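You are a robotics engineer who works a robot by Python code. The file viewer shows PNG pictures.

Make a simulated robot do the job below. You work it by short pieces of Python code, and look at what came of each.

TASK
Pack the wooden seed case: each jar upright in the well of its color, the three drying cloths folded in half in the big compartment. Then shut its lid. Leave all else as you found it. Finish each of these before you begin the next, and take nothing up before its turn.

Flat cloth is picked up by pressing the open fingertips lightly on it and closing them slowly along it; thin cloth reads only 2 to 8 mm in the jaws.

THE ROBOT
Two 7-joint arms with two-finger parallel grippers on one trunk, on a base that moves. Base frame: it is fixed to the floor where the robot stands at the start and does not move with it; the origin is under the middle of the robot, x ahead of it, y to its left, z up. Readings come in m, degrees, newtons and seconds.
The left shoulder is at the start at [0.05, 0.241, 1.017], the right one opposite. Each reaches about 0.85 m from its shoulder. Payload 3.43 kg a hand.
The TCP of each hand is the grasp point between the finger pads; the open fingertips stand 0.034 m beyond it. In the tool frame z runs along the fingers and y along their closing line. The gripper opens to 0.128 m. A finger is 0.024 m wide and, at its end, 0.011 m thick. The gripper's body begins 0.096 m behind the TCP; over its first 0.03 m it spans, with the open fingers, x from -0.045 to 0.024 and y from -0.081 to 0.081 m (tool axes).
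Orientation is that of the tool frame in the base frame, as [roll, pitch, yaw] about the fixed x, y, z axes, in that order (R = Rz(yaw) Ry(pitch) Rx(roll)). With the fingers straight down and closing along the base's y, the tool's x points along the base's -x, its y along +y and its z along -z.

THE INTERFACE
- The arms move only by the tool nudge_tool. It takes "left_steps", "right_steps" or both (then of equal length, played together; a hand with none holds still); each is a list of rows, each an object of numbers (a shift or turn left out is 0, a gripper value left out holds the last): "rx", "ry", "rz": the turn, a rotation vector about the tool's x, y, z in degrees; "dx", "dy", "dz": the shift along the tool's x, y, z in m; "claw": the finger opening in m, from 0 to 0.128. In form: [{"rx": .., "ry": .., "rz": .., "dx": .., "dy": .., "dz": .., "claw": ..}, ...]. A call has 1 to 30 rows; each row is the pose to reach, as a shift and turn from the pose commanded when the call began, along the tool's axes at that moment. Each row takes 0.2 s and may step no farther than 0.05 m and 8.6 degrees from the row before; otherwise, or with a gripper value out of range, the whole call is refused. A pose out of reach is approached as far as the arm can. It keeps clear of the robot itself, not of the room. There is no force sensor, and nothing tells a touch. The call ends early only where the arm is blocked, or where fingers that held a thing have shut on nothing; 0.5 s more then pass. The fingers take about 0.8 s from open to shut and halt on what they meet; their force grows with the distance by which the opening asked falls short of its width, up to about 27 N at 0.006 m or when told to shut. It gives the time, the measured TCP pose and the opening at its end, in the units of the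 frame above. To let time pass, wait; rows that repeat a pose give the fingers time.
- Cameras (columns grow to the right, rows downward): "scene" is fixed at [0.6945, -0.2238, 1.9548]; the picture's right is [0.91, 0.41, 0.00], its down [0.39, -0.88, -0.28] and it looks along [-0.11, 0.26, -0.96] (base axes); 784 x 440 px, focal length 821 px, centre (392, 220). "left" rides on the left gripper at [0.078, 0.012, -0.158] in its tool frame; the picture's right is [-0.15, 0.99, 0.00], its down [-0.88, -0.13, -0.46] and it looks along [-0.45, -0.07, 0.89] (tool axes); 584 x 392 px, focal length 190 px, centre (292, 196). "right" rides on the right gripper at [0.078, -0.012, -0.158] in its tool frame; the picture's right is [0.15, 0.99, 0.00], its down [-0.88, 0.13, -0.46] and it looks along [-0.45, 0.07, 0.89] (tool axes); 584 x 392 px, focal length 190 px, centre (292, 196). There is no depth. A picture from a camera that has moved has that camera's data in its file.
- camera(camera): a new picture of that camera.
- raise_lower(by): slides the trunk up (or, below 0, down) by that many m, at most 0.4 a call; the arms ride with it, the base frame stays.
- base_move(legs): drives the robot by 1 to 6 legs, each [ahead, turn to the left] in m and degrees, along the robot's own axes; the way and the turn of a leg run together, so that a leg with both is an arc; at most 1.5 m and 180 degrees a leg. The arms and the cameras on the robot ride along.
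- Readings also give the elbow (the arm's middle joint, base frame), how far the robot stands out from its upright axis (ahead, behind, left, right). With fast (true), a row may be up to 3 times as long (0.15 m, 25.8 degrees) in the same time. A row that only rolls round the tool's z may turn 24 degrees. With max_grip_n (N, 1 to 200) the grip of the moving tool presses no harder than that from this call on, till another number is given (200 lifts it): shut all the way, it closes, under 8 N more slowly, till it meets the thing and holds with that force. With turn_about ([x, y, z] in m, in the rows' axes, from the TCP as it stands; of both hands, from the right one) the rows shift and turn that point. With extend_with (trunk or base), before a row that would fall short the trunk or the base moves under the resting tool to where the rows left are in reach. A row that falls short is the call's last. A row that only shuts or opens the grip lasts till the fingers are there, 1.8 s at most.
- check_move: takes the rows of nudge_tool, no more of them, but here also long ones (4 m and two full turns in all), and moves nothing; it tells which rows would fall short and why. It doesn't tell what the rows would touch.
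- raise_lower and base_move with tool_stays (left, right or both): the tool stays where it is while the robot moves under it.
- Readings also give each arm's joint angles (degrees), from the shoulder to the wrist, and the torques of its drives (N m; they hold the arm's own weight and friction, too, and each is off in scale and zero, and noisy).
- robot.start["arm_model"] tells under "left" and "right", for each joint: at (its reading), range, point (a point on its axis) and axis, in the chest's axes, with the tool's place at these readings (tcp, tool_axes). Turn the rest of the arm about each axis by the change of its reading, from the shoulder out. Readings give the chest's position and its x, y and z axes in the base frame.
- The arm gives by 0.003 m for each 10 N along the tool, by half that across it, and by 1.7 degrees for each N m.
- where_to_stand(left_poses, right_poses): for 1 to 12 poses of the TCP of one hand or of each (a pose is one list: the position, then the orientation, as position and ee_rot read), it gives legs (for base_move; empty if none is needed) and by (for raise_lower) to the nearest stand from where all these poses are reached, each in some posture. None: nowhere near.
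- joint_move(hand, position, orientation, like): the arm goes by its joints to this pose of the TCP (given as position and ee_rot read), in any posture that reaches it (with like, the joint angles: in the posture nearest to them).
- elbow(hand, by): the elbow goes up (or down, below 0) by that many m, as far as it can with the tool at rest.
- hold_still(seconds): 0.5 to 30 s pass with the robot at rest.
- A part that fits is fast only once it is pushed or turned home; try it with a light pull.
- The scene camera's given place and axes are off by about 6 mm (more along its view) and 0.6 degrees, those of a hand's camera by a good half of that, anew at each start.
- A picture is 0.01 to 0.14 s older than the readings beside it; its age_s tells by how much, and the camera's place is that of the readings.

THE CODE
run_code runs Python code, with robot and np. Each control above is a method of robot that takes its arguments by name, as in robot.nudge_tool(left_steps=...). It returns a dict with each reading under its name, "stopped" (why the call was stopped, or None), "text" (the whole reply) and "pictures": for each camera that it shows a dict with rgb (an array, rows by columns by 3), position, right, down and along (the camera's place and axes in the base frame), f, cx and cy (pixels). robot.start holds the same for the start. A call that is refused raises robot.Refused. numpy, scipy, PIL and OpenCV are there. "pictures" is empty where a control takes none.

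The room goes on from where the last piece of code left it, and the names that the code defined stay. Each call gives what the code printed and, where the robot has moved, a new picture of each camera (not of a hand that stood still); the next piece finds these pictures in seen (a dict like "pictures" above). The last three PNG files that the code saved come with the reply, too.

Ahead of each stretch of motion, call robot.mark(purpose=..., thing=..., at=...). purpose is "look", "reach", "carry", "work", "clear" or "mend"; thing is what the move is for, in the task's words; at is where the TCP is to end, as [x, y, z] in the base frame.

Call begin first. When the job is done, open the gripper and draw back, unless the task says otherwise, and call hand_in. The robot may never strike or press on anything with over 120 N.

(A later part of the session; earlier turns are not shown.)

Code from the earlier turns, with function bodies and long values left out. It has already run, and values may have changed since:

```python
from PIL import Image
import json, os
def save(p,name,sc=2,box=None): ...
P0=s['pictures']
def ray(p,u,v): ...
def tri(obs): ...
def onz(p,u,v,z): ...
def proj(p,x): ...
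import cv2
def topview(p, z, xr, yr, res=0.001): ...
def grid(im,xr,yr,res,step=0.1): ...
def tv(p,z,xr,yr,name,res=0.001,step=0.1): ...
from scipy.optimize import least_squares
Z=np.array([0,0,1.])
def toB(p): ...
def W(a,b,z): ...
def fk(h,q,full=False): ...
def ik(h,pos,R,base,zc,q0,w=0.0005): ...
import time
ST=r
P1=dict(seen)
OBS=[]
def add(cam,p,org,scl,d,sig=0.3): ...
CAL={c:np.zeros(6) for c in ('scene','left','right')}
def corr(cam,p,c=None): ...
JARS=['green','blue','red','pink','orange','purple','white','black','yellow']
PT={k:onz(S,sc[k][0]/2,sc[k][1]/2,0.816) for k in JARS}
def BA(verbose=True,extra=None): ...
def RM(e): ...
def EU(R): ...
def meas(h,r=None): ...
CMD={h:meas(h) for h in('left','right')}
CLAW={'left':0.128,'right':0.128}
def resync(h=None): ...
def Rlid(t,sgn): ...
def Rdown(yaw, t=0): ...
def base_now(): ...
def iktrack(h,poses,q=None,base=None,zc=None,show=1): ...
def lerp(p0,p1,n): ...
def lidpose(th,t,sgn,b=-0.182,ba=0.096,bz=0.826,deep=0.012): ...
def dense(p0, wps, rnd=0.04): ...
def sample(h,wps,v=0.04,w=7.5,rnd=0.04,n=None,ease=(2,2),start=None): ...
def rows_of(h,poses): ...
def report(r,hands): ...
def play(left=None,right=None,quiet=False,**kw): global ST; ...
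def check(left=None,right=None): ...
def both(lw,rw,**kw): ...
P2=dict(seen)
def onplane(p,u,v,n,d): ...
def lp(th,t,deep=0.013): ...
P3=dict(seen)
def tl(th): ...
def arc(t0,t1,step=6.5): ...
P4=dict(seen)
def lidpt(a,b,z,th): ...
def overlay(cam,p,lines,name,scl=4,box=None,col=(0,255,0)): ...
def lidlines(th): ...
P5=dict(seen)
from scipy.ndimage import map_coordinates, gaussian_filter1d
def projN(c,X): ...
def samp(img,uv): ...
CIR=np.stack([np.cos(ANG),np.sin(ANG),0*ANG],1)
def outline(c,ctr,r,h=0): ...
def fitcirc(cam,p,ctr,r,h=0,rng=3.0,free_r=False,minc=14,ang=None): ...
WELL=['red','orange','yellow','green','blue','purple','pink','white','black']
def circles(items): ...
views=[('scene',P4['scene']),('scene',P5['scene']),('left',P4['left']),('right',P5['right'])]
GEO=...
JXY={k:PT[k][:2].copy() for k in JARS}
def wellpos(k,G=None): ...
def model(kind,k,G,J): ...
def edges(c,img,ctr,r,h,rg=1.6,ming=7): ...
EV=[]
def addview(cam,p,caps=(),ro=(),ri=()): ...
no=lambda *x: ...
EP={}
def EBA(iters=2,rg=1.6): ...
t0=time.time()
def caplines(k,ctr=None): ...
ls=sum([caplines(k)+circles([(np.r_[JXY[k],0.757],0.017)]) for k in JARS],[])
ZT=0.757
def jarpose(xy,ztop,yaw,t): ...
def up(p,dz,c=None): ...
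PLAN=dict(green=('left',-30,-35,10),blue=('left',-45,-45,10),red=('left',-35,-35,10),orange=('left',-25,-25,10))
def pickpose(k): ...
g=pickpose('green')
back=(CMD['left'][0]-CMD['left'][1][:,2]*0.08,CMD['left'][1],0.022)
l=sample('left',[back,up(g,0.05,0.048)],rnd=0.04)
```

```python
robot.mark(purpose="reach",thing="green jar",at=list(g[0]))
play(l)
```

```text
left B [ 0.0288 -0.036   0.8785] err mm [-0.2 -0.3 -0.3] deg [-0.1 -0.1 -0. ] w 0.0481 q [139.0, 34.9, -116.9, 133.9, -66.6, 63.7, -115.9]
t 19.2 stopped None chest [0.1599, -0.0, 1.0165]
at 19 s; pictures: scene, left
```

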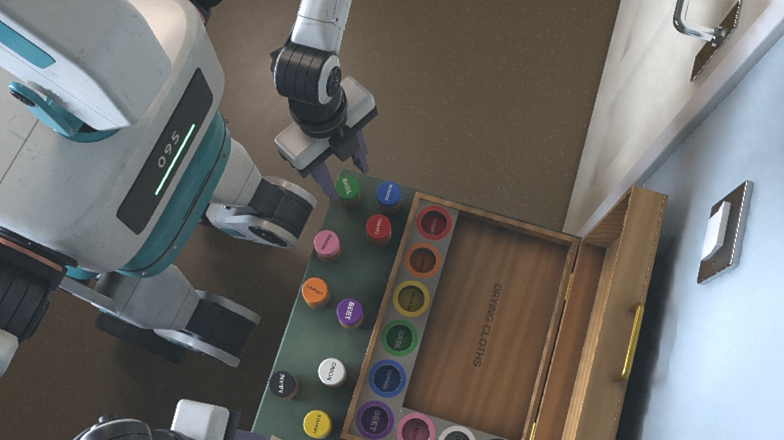

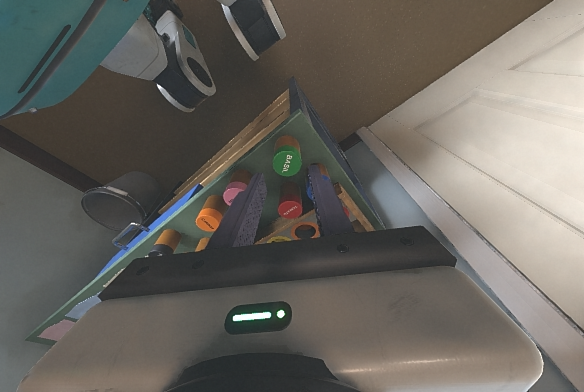

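```python
P6=dict(seen)
addview('left',P6['left'],['green','red','orange'])
addview('scene',P6['scene'],[],['red','orange'],['red','orange'])
EBA(1)
def fingers(h,w=None,r=None):
    p,R=meas(h,r);w=(r or ST)[h+'_gripper_width'] if w is None else w
    return [[p+R@np.array(q) for q in [(.012,sg*w/2,0),(.012,sg*w/2,.034),(-.012,sg*w/2,.034),(-.012,sg*w/2,0)]] for sg in(1,-1)]+[[p+R@np.array(q) for q in [(.012,sg*w/2,.034),(.012,sg*(w/2+.011),.034),(.012,sg*(w/2+.011),0)]] for sg in(1,-1)]
ls=sum([caplines(k)+circles([(np.r_[JXY[k],0.757],0.0172)]) for k in JARS],[])
overlay('left',P6['left'],ls+fingers('left'),'a.png',8,(190,120,360,250))
overlay('scene',P6['scene'],ls+fingers('left'),'b.png',8,(270,100,430,250))
```

```text
scene [ 2.4418 -4.7238  0.0917] [-0.1644  0.2922  0.1591] sd [3.6181 3.0558 2.204 ]
left [ 5.8434  1.4366 -3.0074] [ 0.1889 -0.0761 -0.1346] sd [0.5648 0.7393 1.0361]
right [ 0.6257 -2.5472  3.6279] [-0.0542 -0.1529  0.0847] sd [0.989  0.9522 1.1477]
{'ztop': (0.8127, np.float64(1.36)), 'rcap': (0.0179, np.float64(0.05)), 'hcap': (0.0157, np.float64(0.19)), 'zw': (0.7893, np.float64(1.43)), 'ro': (0.0264, np.float64(0.07)), 'ri': (0.0191, np.float64(0.06)), 'wx': (0.6208, np.float64(0.5)), 'wy': (0.1144, np.float64(0.49)), 'wyaw': (0.1223, np.float64(1.72)), 'pitch': (0.0592, np.float64(0.14))}
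green [ 0.0327 -0.0375] well [ 0.1689 -0.2246]
blue [ 0.0938 -0.0288] well [ 0.1688 -0.2838]
red [ 0.0943 -0.0818] well [ 0.1695 -0.047 ]
pink [ 0.0296 -0.1262] well [ 0.2277 -0.3432]
orange [ 0.035  -0.1975] well [ 0.1693 -0.1062]
purple [ 0.0909 -0.212 ] well [ 0.1686 -0.343 ]
white [ 0.0925 -0.2987] well [ 0.2869 -0.3434]
black [ 0.0321 -0.3344] well [ 0.3461 -0.3436]
yellow [ 0.0948 -0.3714] well [ 0.1691 -0.1654]
[[0.0, 0.0, 0.0], [-0.0, -0.0, -0.0], [0.0, 0.0, -0.0], [0.0, -0.1, 0.1], [0.3, 0.1, 0.0], [-0.1, -0.3, -0.2], [0.1, -0.3, -0.3], [-0.0, 0.5, 0.2], [-0.0, -0.1, 0.2], [0.0, -0.1, 0.2], [0.0, 0.1, -0.2], [-0.1, 0.2, 0.0], [0.0, 0.0, 0.0]]
at 19 s; pictures: a.png, b.png
```

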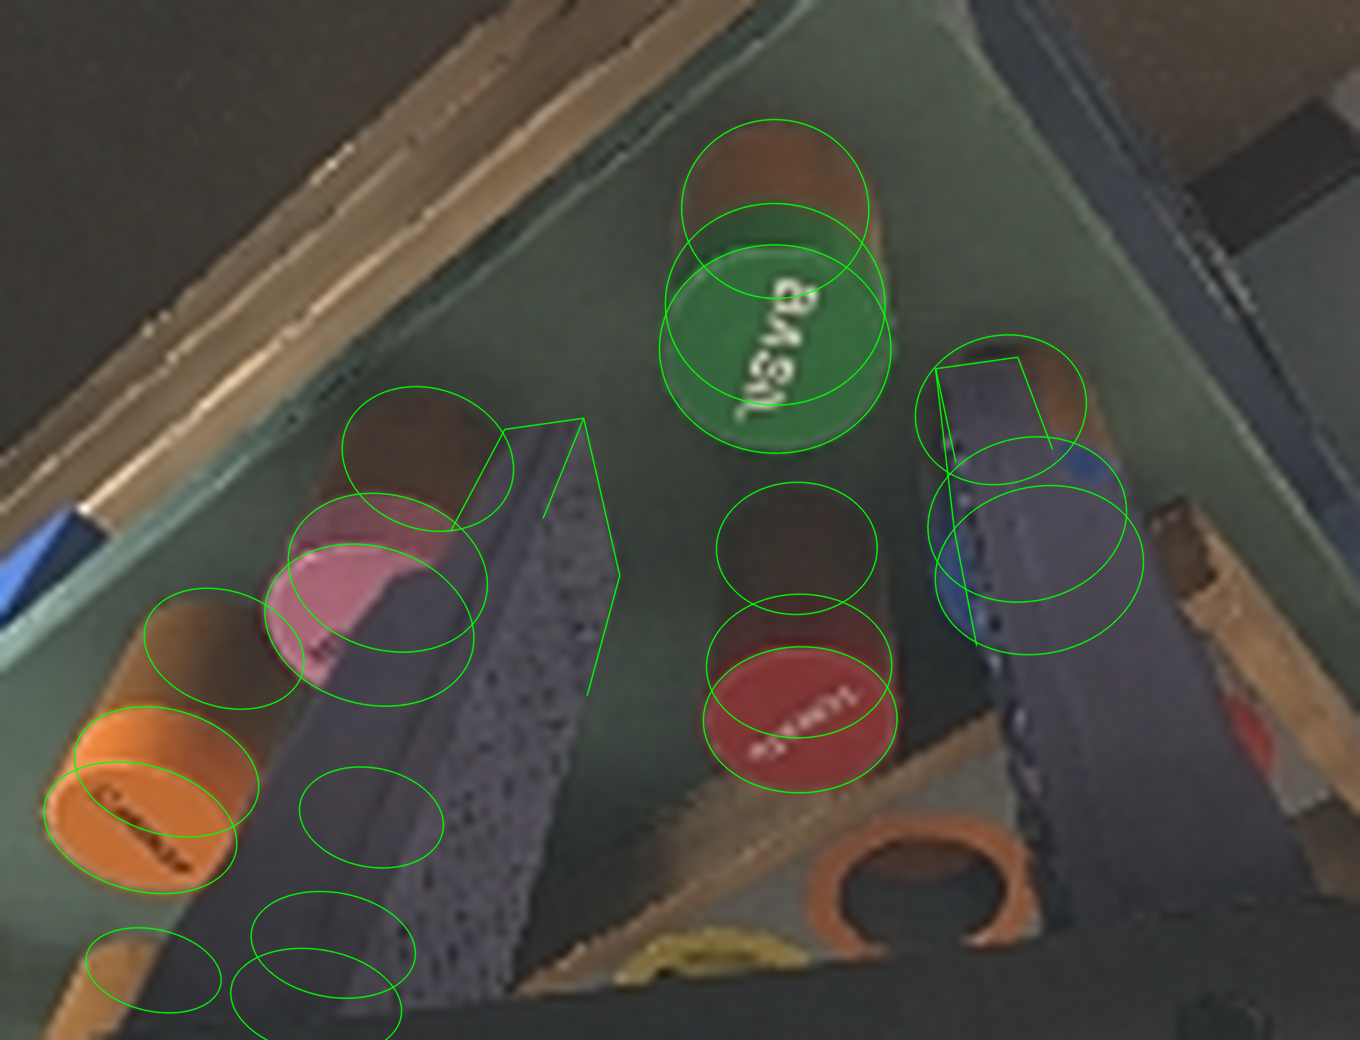

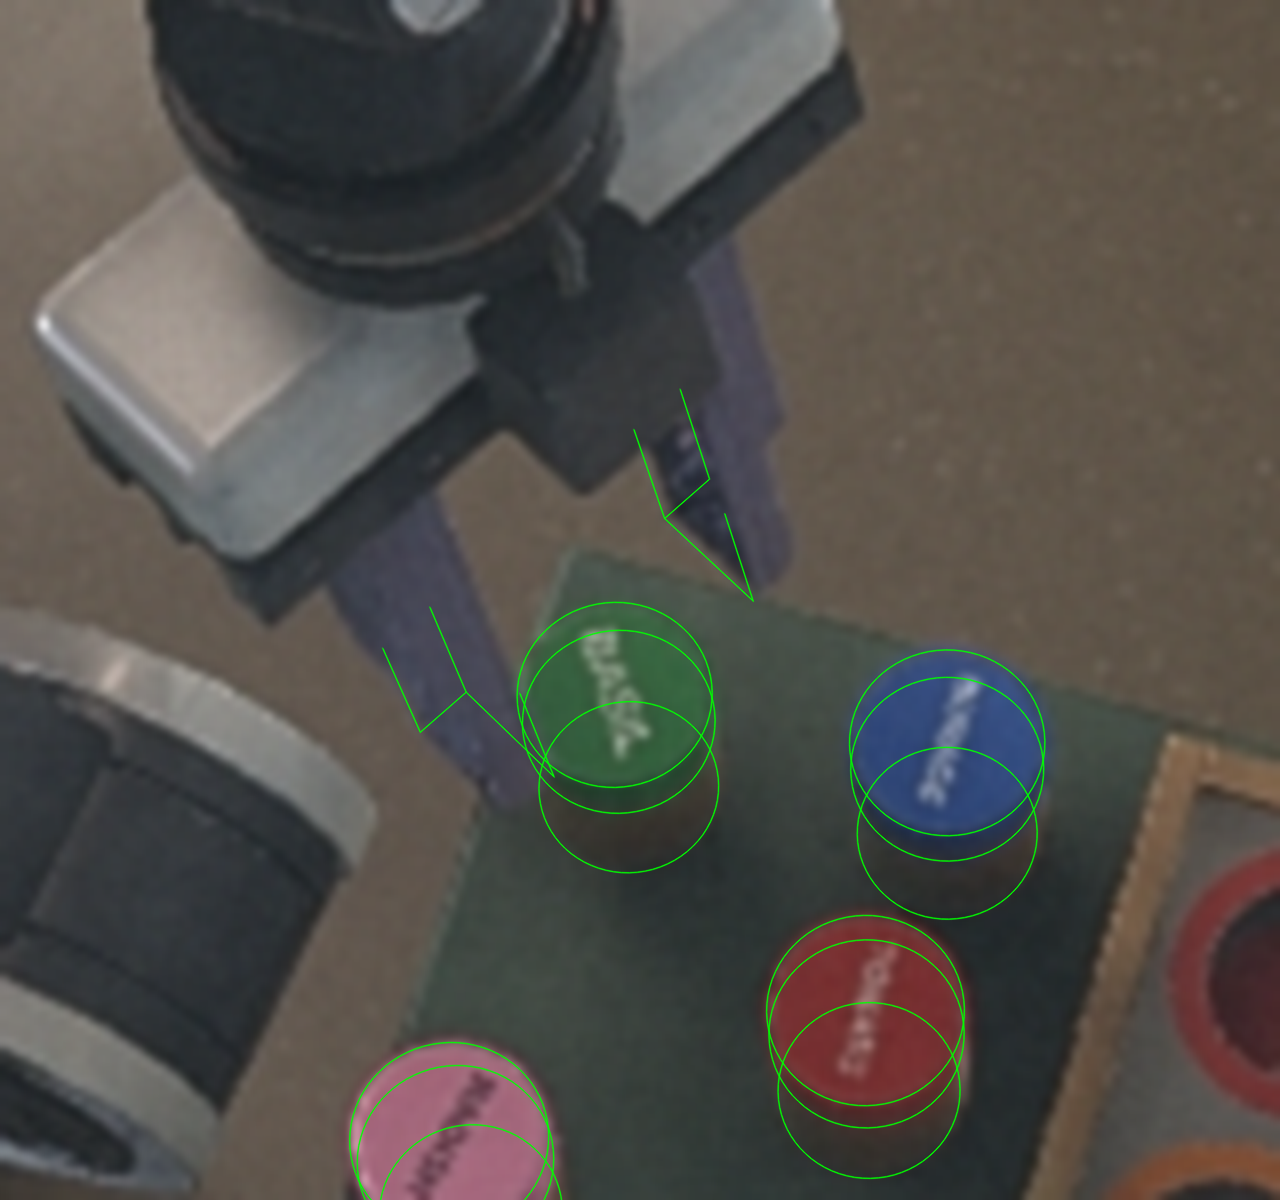

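```python
JH=0.056
def hoverpose(k): h,y0,y1,t=PLAN[k];return jarpose(wellpos(k),GEO['zw']+JH+0.006,y1,t)
def grip_and_carry(k,pre=None,op=0.046,clear=0.835):
    h=PLAN[k][0];g=pickpose(k);hv=hoverpose(k)
    robot.mark(purpose="reach",thing=k+" jar",at=list(g[0]))
    wps=(pre or [])+[g+(op,)]
    tr=sample(h,wps,v=0.04 if pre else 0.025,rnd=0.03,ease=(2,3))
    r=play(**{h:tr+[g+(0.0,)]},max_grip_n=14)
    if r['stopped'] or not 0.030<r[h+'_gripper_width']<0.039: print('grip?');return r
    dz=clear-ZT+0.008
    robot.mark(purpose="carry",thing=k+" jar",at=list(hv[0]-Z*0.03))
    tr=sample(h,[up(g,dz),(np.r_[hv[0][:2],g[0][2]+dz],hv[1]),hv],rnd=[0.018,0.015],ease=(2,3))
    return play(**{h:tr})
r=grip_and_carry('green')
```

```text
left B [ 0.0289 -0.0362  0.8281] err mm [-0.1 -0.8 -0.2] deg [-0.   0.  -0.1] w 0.0352 q [134.0, 31.7, -122.6, 136.5, -77.2, 57.3, -109.4]
t 21.2 stopped None chest [0.1599, -0.0001, 1.0168]
left B [ 0.1655 -0.2228  0.8671] err mm [ 0.  -0.6  0.2] deg [ 0.  -0.  -0.2] w 0.0352 q [119.8, 0.9, -113.2, 80.8, -62.9, 68.1, -136.5]
t 24.1 stopped None chest [0.1599, -0.0001, 1.0166]
at 24 s; pictures: scene, left
```

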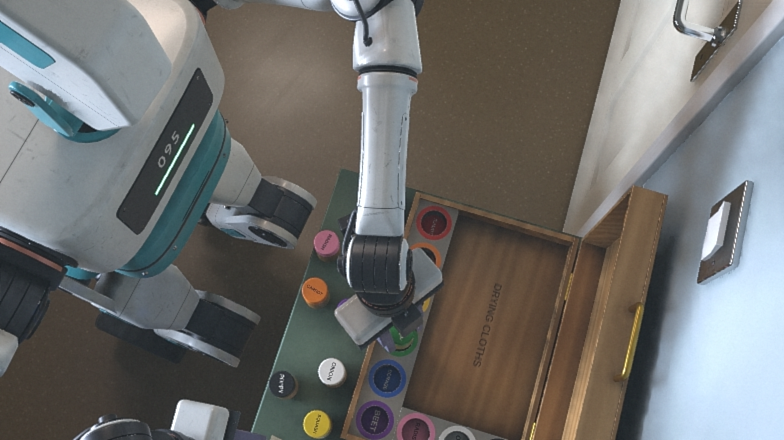

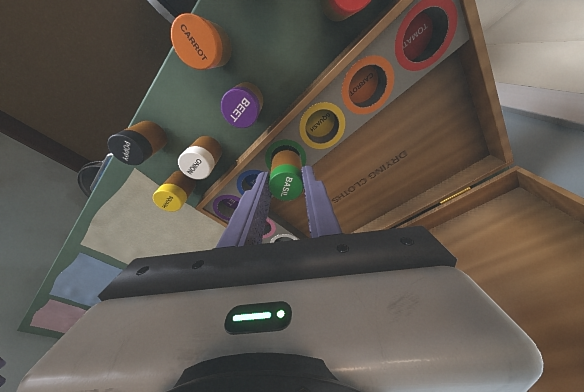

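```python
PLACED=[]
def align(k,pic=None,show=True):
    h=PLAN[k][0];p=pic or seen[h];pos,R=meas(h)
    G=pos+0.024*R[:,2];top=G+Z*0.008
    # local shift of the well grid as this camera sees it
    c=corr(h,p);w0=wellpos(k);sh=np.zeros(2)
    near=[j for j in WELL if np.linalg.norm(wellpos(j)-w0)<0.125]
    for it in range(3):
        D=[]
        for j in near:
            for kind in('ro','ri'):
                if kind=='ri' and (j in PLACED): continue
                x=edges(c,p['rgb'],wellpos(j)+np.r_[sh,0],GEO[kind],0,rg=1.8 if it==0 else 1.2,ming=4)
                if x is None: continue
                e,n,ok=x
                # drop what the hand or jar hides
                q=outline(c,wellpos(j),GEO[kind]);tp=projN(c,np.array([pos+R@np.array(t) for t in [(.012,.030,.036),(.012,-.030,.036),(.024,-.09,-.096),(.024,.09,-.096)]]))
                hid=np.array([cv2.pointPolygonTest(tp.astype(np.float32),(float(a),float(b)),True)>-1.5 for a,b in q])|(q[:,1]>225)
                jp=cv2.convexHull(np.r_[projN(c,top+0.018*CIR),projN(c,top-Z*JH+0.018*CIR)].astype(np.float32))
                hid|=np.array([cv2.pointPolygonTest(jp,(float(a),float(b)),True)>-1.5 for a,b in q])
                for j2 in PLACED:
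                    jp=cv2.convexHull(np.r_[projN(c,wellpos(j2)+0.018*CIR),projN(c,wellpos(j2)+Z*0.031+0.018*CIR)].astype(np.float32))
                    hid|=np.array([cv2.pointPolygonTest(jp,(float(a),float(b)),True)>-1.5 for a,b in q])
                ok=ok&~hid
                if ok.sum()>3: D.append((j,kind,e,n,ok))
        def f(x): return np.concatenate([((outline(c,wellpos(j)+np.r_[x,0],GEO[kind])-e)*n).sum(1)[ok]*(1.5 if j==k else 1) for j,kind,e,n,ok in D])
        res=least_squares(f,sh,loss='cauchy',f_scale=0.3,x_scale=1e-3);sh=res.x
    well=w0+np.r_[sh,0]
    o=fitcirc(h,p,top,GEO['rcap'],GEO['hcap'],rng=2.5,minc=8)
    print(k,'well shift mm',np.round(sh*1000,2),'pts',{(j,kd):int(ok.sum()) for j,kd,_,_,ok in D})
    print('cap - nominal mm',np.round((o['ctr']-top)*1000,2),'tool',np.round(R.T@(o['ctr']-top)*1000,2),o['n'],round(o['rms'],2))
    d=well-o['ctr'];d[2]=0;print('move mm',np.round(d*1000,2),'tool',np.round(R.T@d*1000,2))
    if show:
        u,v=proj(c,well);box=(int(u)-55,int(v)-50,int(u)+55,int(v)+60)
        ls=caplines(k,o['ctr'])+circles([(o['ctr']-Z*JH,0.0177)])+sum([circles([(wellpos(j)+np.r_[sh,0],GEO['ro']),(wellpos(j)+np.r_[sh,0],GEO['ri'])]) for j in near],[])
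        overlay(h,p,ls,'a.png',9,box,col=(0,255,255));save(p,'b.png',9,box)
        Image.fromarray(np.concatenate([np.array(Image.open('a.png')),np.array(Image.open('b.png'))],1)).save('al.png');os.remove('a.png');os.remove('b.png')
    return d
P7=dict(seen)
d=align('green')
```

```text
green well shift mm [-1.13 -0.67] pts {('orange', 'ro'): 72, ('orange', 'ri'): 72, ('yellow', 'ro'): 72, ('yellow', 'ri'): 72, ('green', 'ro'): 45, ('green', 'ri'): 29, ('blue', 'ro'): 17}
cap - nominal mm [-0.45  0.11  0.  ] tool [ 0.44 -0.11 -0.08] 58 0.25
move mm [-0.69 -0.19  0.  ] tool [ 0.52 -0.49 -0.09]
at 24 s; pictures: al.png
```

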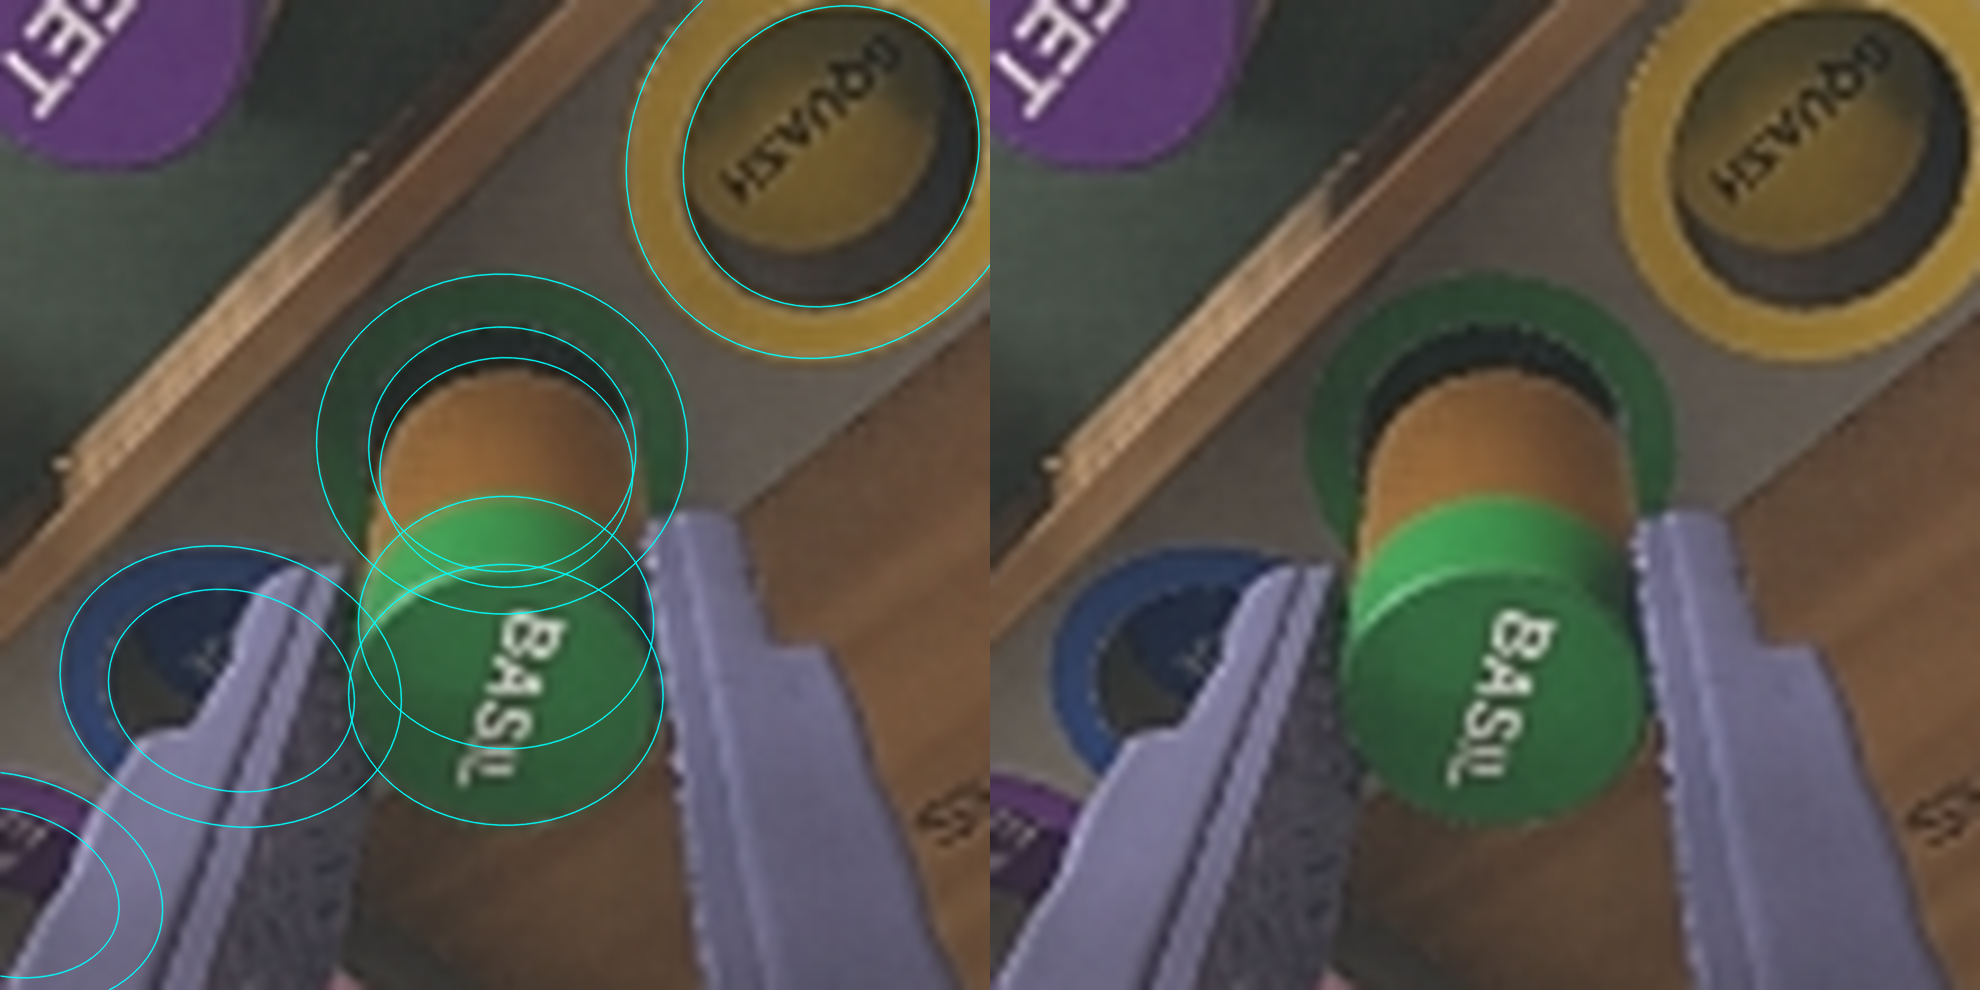

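```python
c=corr('left',P7['left']);u,v=proj(c,wellpos('yellow'));box=(int(u)-35,int(v)-35,int(u)+35,int(v)+35)
w=wellpos('yellow')+np.array([-.0011,-.0007,0])
overlay('left',P7['left'],[ (w-Z*dz+0.019*CIR) for dz in(0.018,0.023,0.028)],'a.png',12,box)
c=corr('left',P4['left']);u,v=proj(c,wellpos('green'));box=(int(u)-45,int(v)-70,int(u)+45,int(v)+70)
overlay('left',P4['left'],[ (wellpos(j)-Z*dz+0.019*CIR) for dz in(0.018,0.023,0.028) for j in('green','yellow','blue')],'b.png',9,box)
```

```text
at 24 s; pictures: a.png, b.png
```

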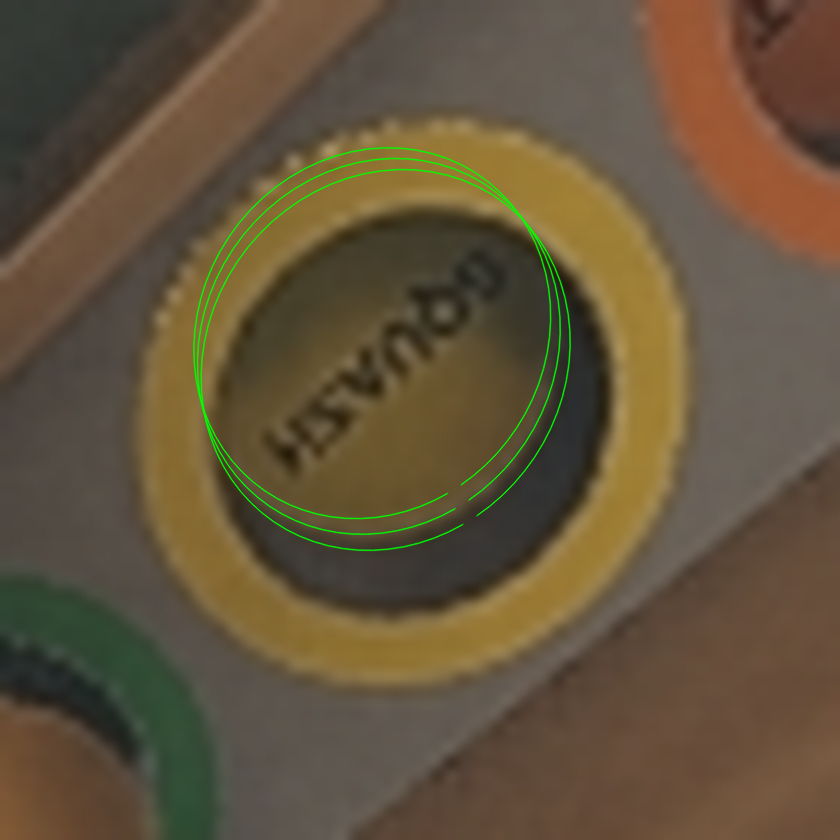

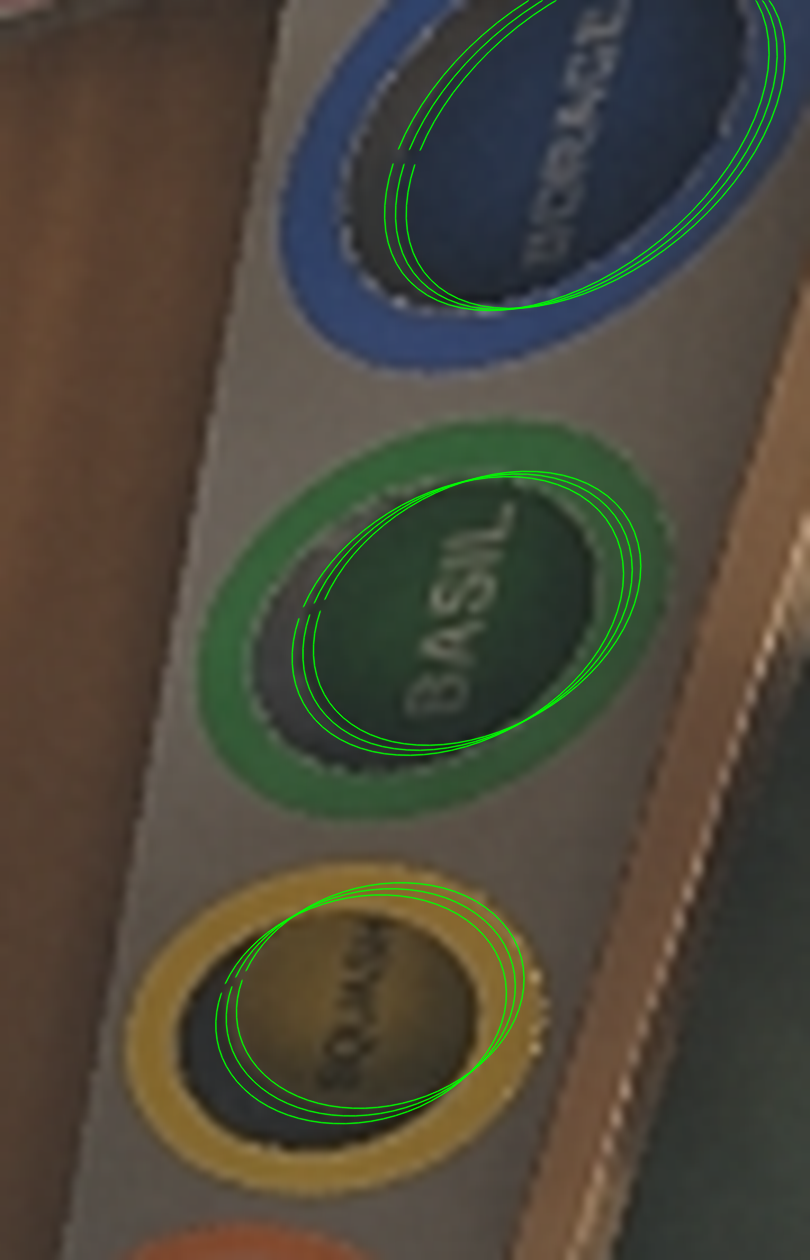

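```python
def insert(k,d):
    h=PLAN[k][0];p,R=CMD[h];m=meas(h)[0]
    zt=GEO['zw']-0.0218+JH-0.008+0.024*abs(R[2,2])   # TCP height when seated
    dz=zt-m[2]
    tr=[(p+d+Z*dz*u,R,0.0) for u in(0.1,0.28,0.55,0.85,1.0)]
    return play(**{h:tr})
r=insert('green',d)
```

```text
left B [ 0.1649 -0.2227  0.8391] err mm [ 0.1 -0.4  0.1] deg [ 0.  -0.  -0.2] w 0.0352 q [118.3, 0.1, -116.0, 82.2, -64.0, 64.3, -135.3]
t 25.5 stopped None chest [0.1599, -0.0001, 1.0168]
at 26 s; pictures: scene, left
```

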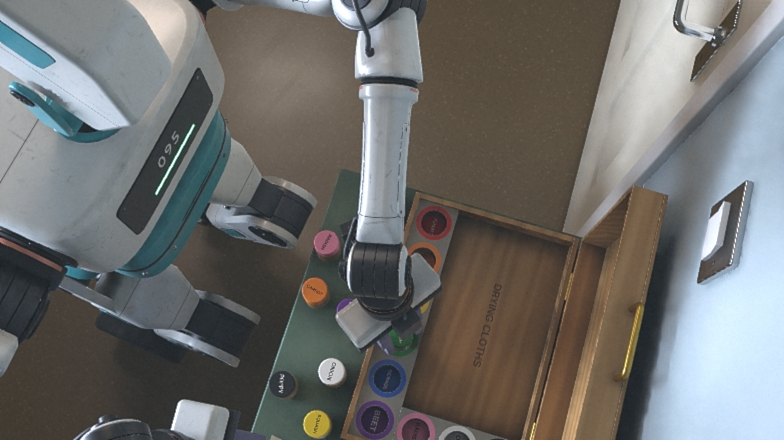

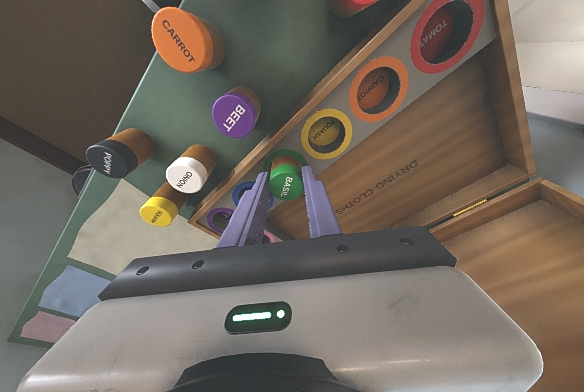

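```python
def release(k,op=0.045):
    h=PLAN[k][0];robot.mark(purpose="clear",thing=k+" jar",at=list(CMD[h][0]))
    play(**{h:[CMD[h]+(op,)]},quiet=True);PLACED.append(k)
ZC=0.882  # TCP height for empty transit
def over(p,op): return (np.r_[p[0][:2],ZC],p[1],op)
def nextjar(k,op=0.046):
    h=PLAN[k][0];g=pickpose(k)
    robot.mark(purpose="reach",thing=k+" jar",at=list(g[0]))
    tr=sample(h,[over(CMD[h],CLAW[h]),over(g,op),g+(op,)],rnd=[0.016,0.016],ease=(2,3))
    r=play(**{h:tr+[g+(0.0,)]},max_grip_n=14)
    if r['stopped'] or not 0.030<r[h+'_gripper_width']<0.039: print('grip?');return False
    return carry(k)
def carry(k):
    h=PLAN[k][0];g=CMD[h];hv=hoverpose(k);dz=0.843-ZT
    robot.mark(purpose="carry",thing=k+" jar",at=list(hv[0]-Z*0.028))
    tr=sample(h,[up(g,dz),(np.r_[hv[0][:2],g[0][2]+dz],hv[1]),hv],rnd=[0.018,0.015],ease=(2,3))
    return not play(**{h:tr})['stopped']
release('green')
ok=nextjar('blue',0.045)
```

```text
left B [ 0.0905 -0.0266  0.8286] err mm [-0.3 -0.7  0.3] deg [ 0.1  0.1 -0. ] w 0.0352 q [128.0, 37.8, -122.4, 125.7, -75.8, 60.7, -139.5]
t 29.6 stopped None chest [0.1599, -0.0001, 1.016]
left B [ 0.166  -0.2818  0.8673] err mm [ 0.3 -0.9  0.4] deg [ 0.1 -0.1 -0.1] w 0.0352 q [117.1, -9.3, -112.3, 66.7, -59.5, 70.1, -149.4]
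t 32.7 stopped None chest [0.1599, -0.0001, 1.0159]
at 33 s; pictures: scene, left
```

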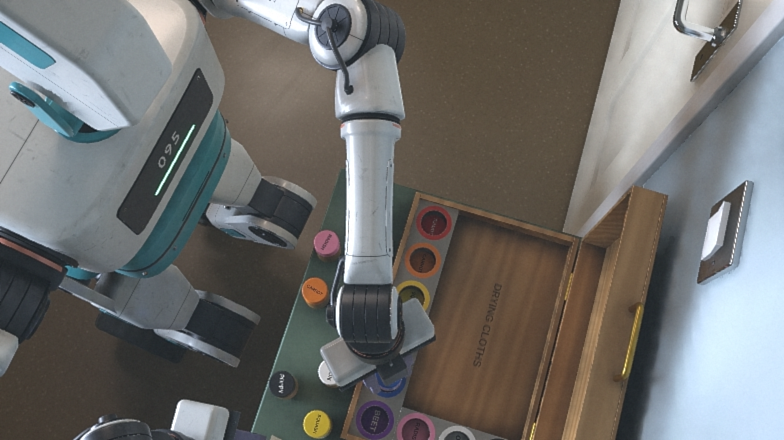

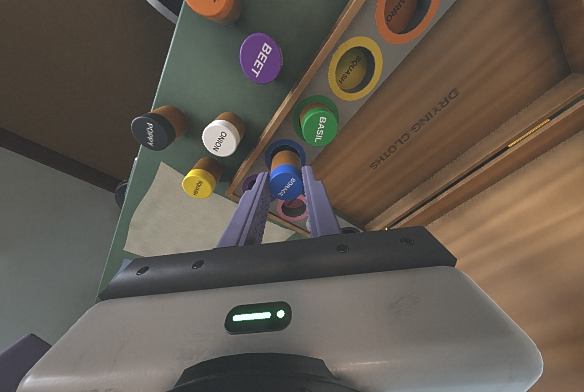

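```python
d=align('blue')
```

```text
blue well shift mm [-1.34 -0.96] pts {('yellow', 'ro'): 72, ('yellow', 'ri'): 72, ('green', 'ro'): 48, ('blue', 'ro'): 45, ('blue', 'ri'): 30}
cap - nominal mm [-0.24  0.24  0.  ] tool [ 0.33  0.04 -0.06] 51 0.2
move mm [-1.43 -0.28  0.  ] tool [ 0.94 -1.1  -0.17]
at 33 s; pictures: al.png
```

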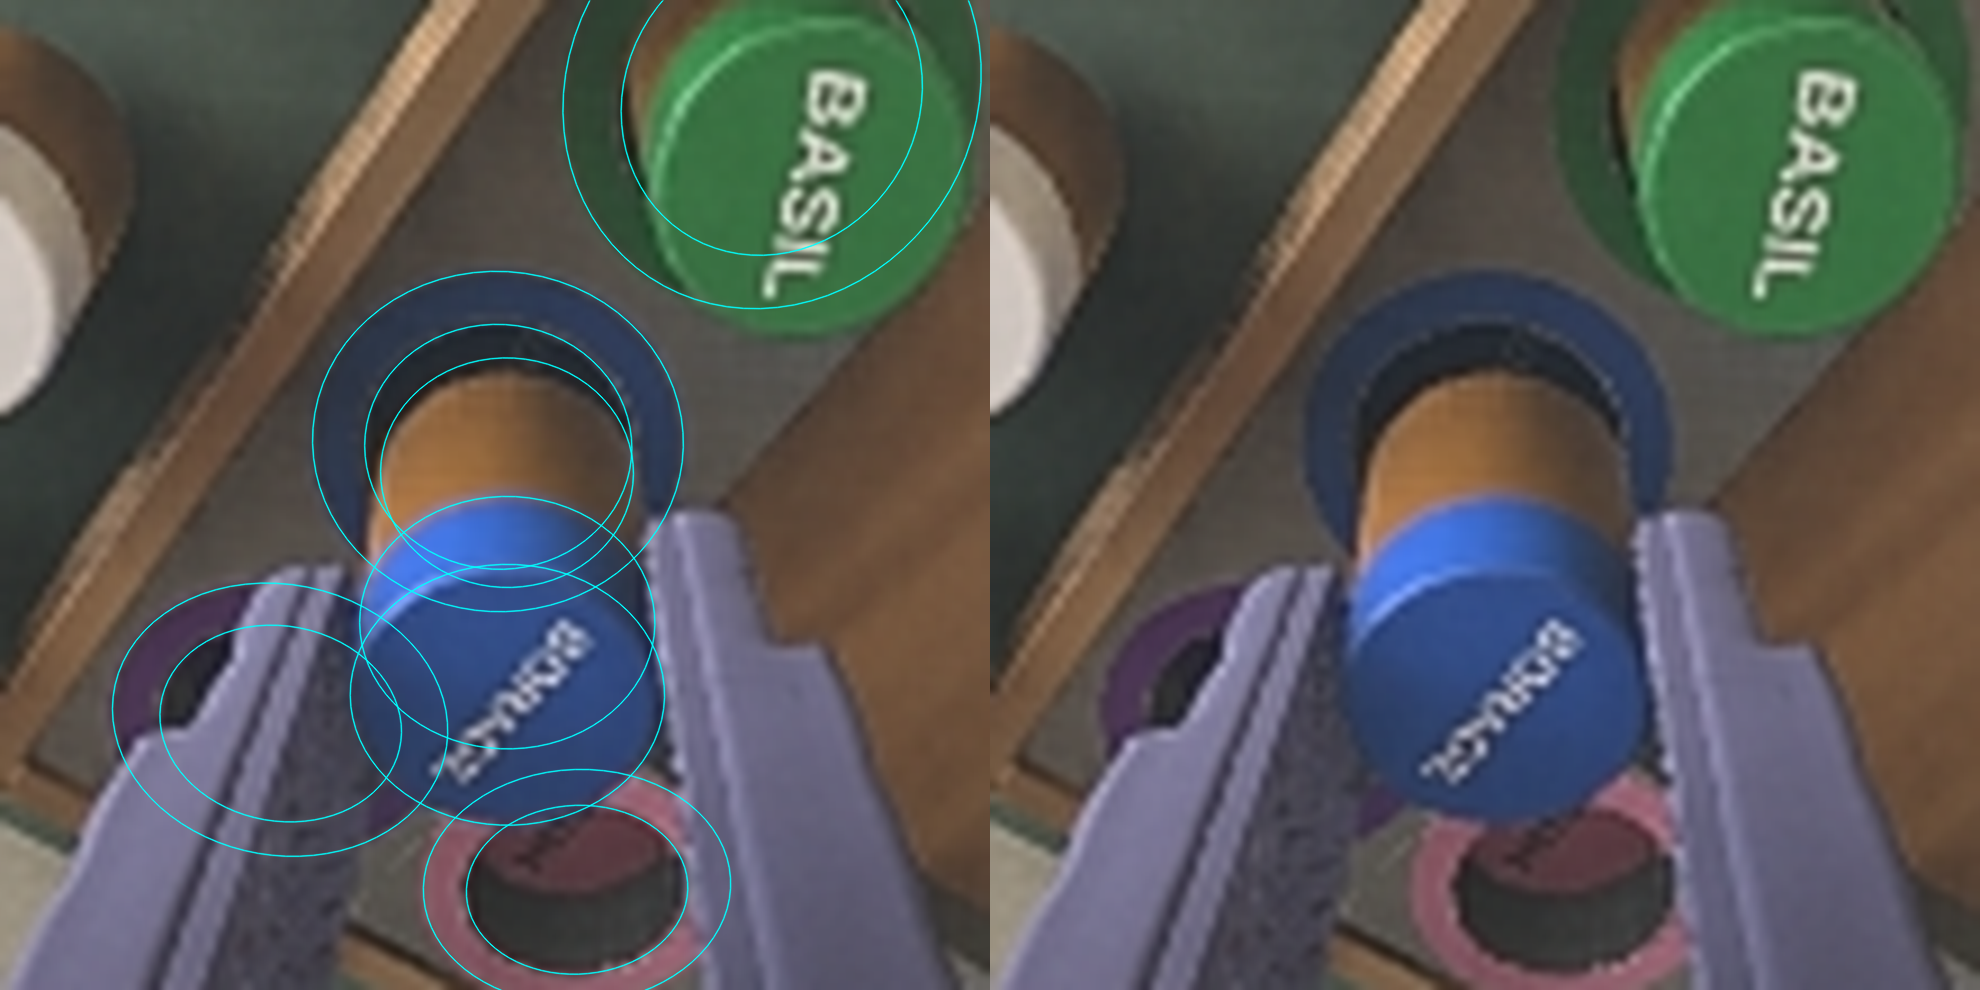

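```python
def pic(h,r=None):
    r=r or ST
    return r['pictures'][h] if h in r.get('pictures',{}) else robot.camera(camera=h)['pictures'][h]
def seated(k):
    h=PLAN[k][0];p=pic(h);pos,R=meas(h);top=pos+0.024*R[:,2]+Z*0.008
    o=fitcirc(h,p,top,GEO['rcap'],GEO['hcap'],rng=3,minc=8)
    e=(o['ctr']-top)*1000;ez=(pos-CMD[h][0])[2]*1000
    print('seated? cap off',np.round(e,2),o['n'],'z err',round(ez,2))
    return np.linalg.norm(e)<2 and o['n']>25 and ez<2.0
def place(k,d):
    r=insert(k,d)
    if r['stopped'] or not seated(k): print('NOT SEATED');return False
    release(k);return True
if place('blue',d) and nextjar('red'): d=align('red',pic('left'))
```

```text
left B [ 0.1641 -0.2816  0.839 ] err mm [-0.2 -0.7  0.2] deg [ 0.1 -0.1 -0.1] w 0.0352 q [114.8, -9.3, -113.9, 68.6, -61.5, 67.1, -147.8]
t 34.0 stopped None chest [0.1599, -0.0001, 1.0159]
seated? cap off [-0.44  0.23  0.  ] 50 z err 0.21
left B [ 0.0902 -0.0801  0.8279] err mm [-0.6 -0.8 -0.4] deg [ 0.  -0.  -0.2] w 0.0352 q [129.9, 23.9, -123.3, 120.4, -72.1, 55.8, -124.4]
t 38.2 stopped None chest [0.1599, -0.0001, 1.0159]
left B [ 0.1661 -0.0453  0.8666] err mm [ 0.1 -0.6 -0.3] deg [ 0.  -0.  -0.2] w 0.0352 q [128.3, 30.7, -122.0, 107.2, -67.1, 64.4, -143.0]
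t 40.3 stopped None chest [0.1599, -0.0001, 1.0171]
red well shift mm [-0.46 -0.79] pts {('red', 'ro'): 44, ('red', 'ri'): 28, ('orange', 'ro'): 17}
cap - nominal mm [ 0.2  -0.07  0.  ] tool [-0.2   0.03  0.04] 58 0.18
move mm [-0.74 -0.07  0.  ] tool [ 0.61 -0.41 -0.11]
at 40 s; pictures: scene, left, al.png
```

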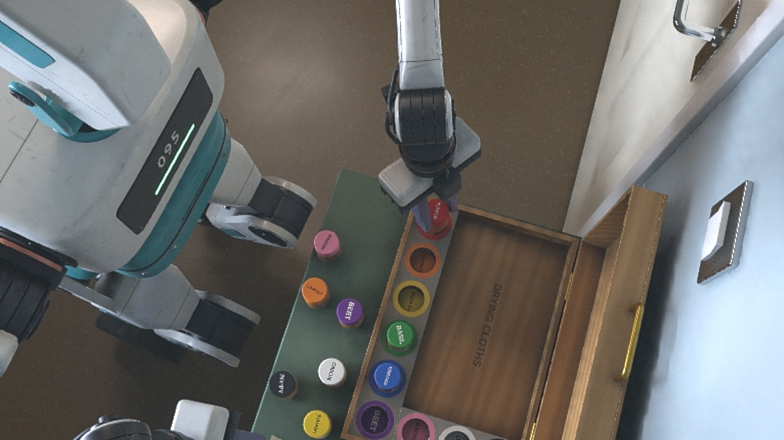

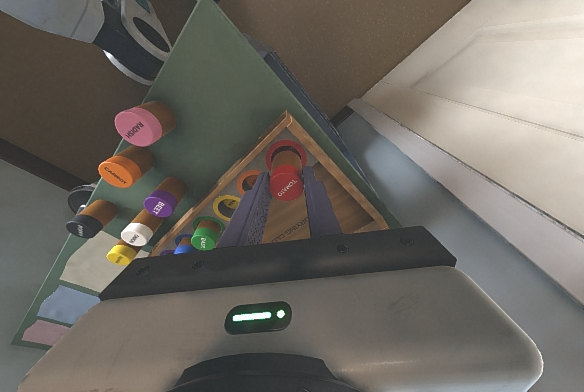

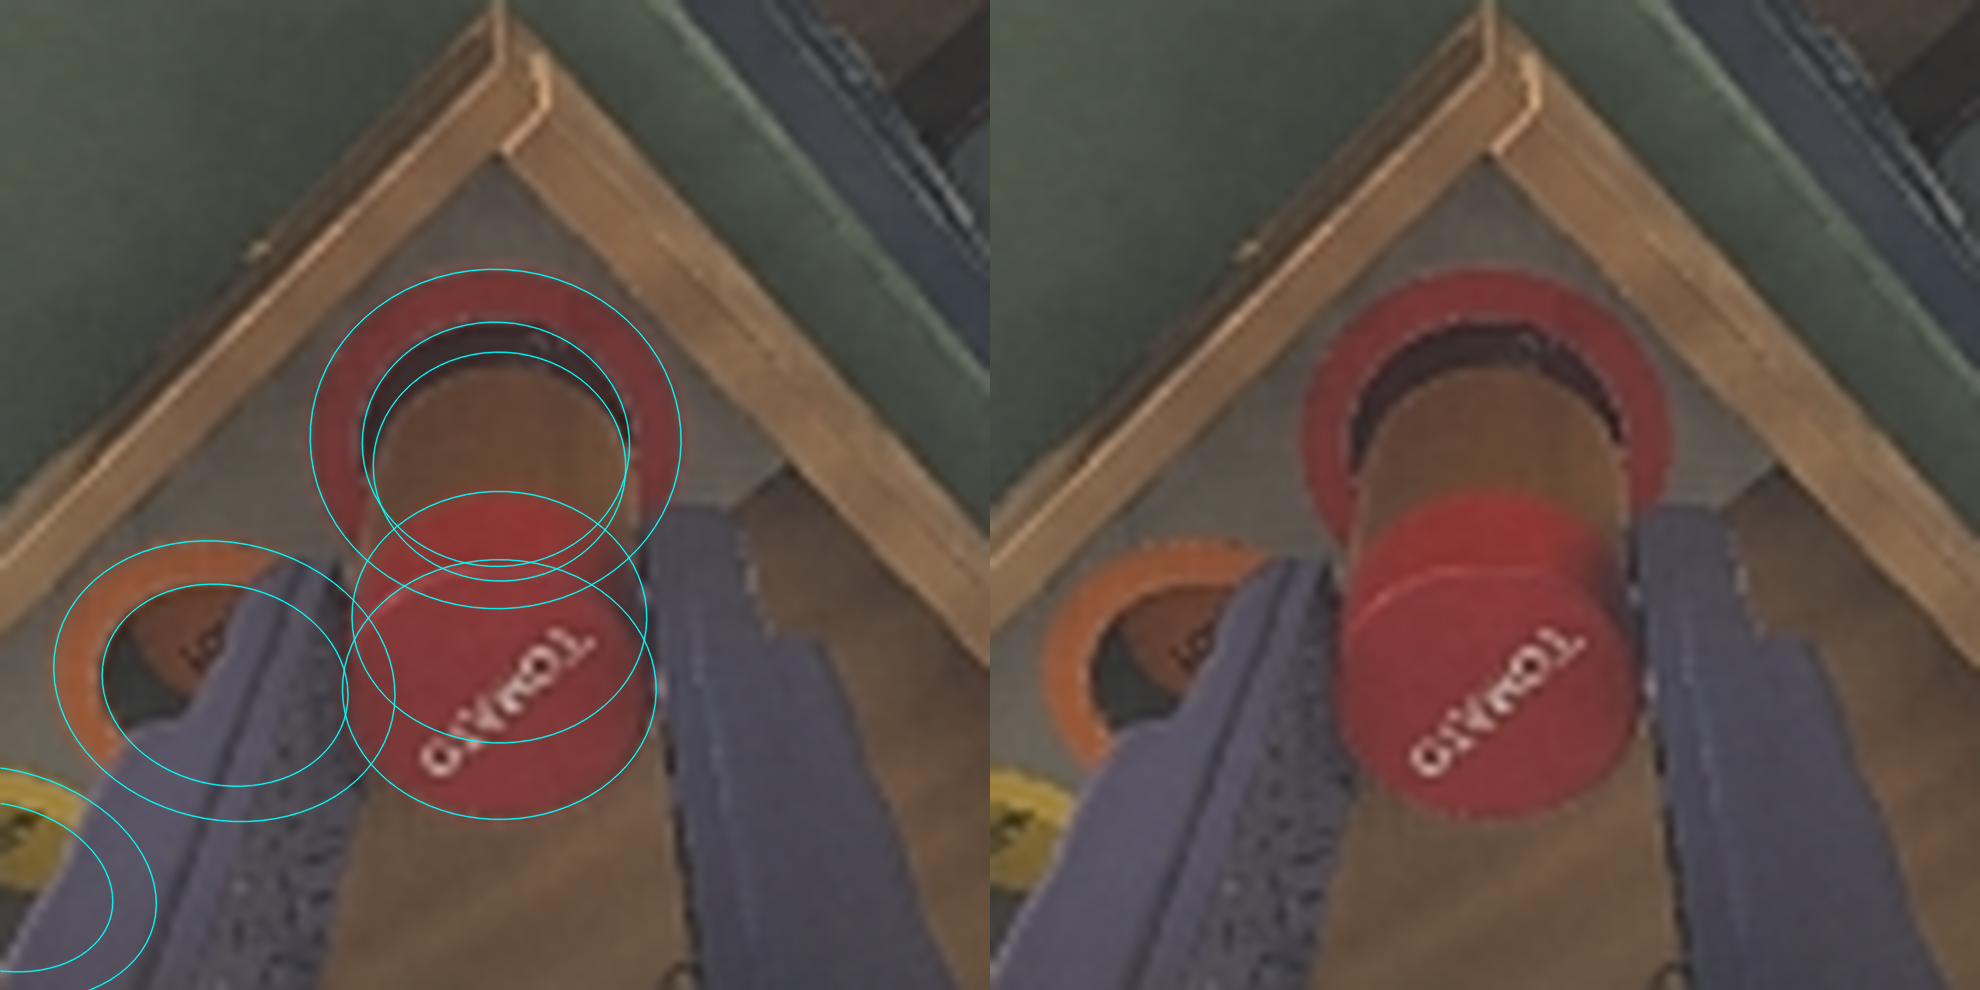

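```python
PLAN['orange']=('left',-35,-35,10)
g=pickpose('orange');t=check([over(g,.046),g]);print(t)
if 'every row' in t and place('red',d) and nextjar('orange'): d=align('orange',pic('left'))
```

```text
every row is in reach
left B [ 0.1656 -0.0455  0.8394] err mm [ 0.3 -0.9 -0.1] deg [ 0.  -0.  -0.2] w 0.0352 q [125.6, 30.4, -123.5, 108.5, -70.5, 61.5, -141.0]
t 41.7 stopped None chest [0.1599, -0.0001, 1.0171]
seated? cap off [0.29 0.31 0.  ] 57 z err -0.09
left B [ 0.0315 -0.1956  0.8285] err mm [ 0.  -0.5  0.2] deg [-0.  -0.1  0.1] w 0.0352 q [130.4, 1.1, -115.6, 111.6, -66.0, 53.7, -110.9]
t 45.7 stopped None chest [0.1599, -0.0001, 1.0164]
left B [ 0.1657 -0.1042  0.8674] err mm [-0.1 -0.4  0.5] deg [-0.1  0.   0.1] w 0.0352 q [125.5, 20.8, -118.6, 100.7, -65.6, 64.5, -138.7]
t 48.7 stopped None chest [0.1599, -0.0001, 1.0176]
orange well shift mm [-0.84 -0.65] pts {('red', 'ro'): 49, ('orange', 'ro'): 44, ('orange', 'ri'): 28, ('yellow', 'ro'): 17}
cap - nominal mm [-0.33  0.46  0.  ] tool [ 0.5   0.25 -0.09] 58 0.23
move mm [-0.36 -0.68  0.  ] tool [-0.   -0.77  0.  ]
at 49 s; pictures: scene, left, al.png
```

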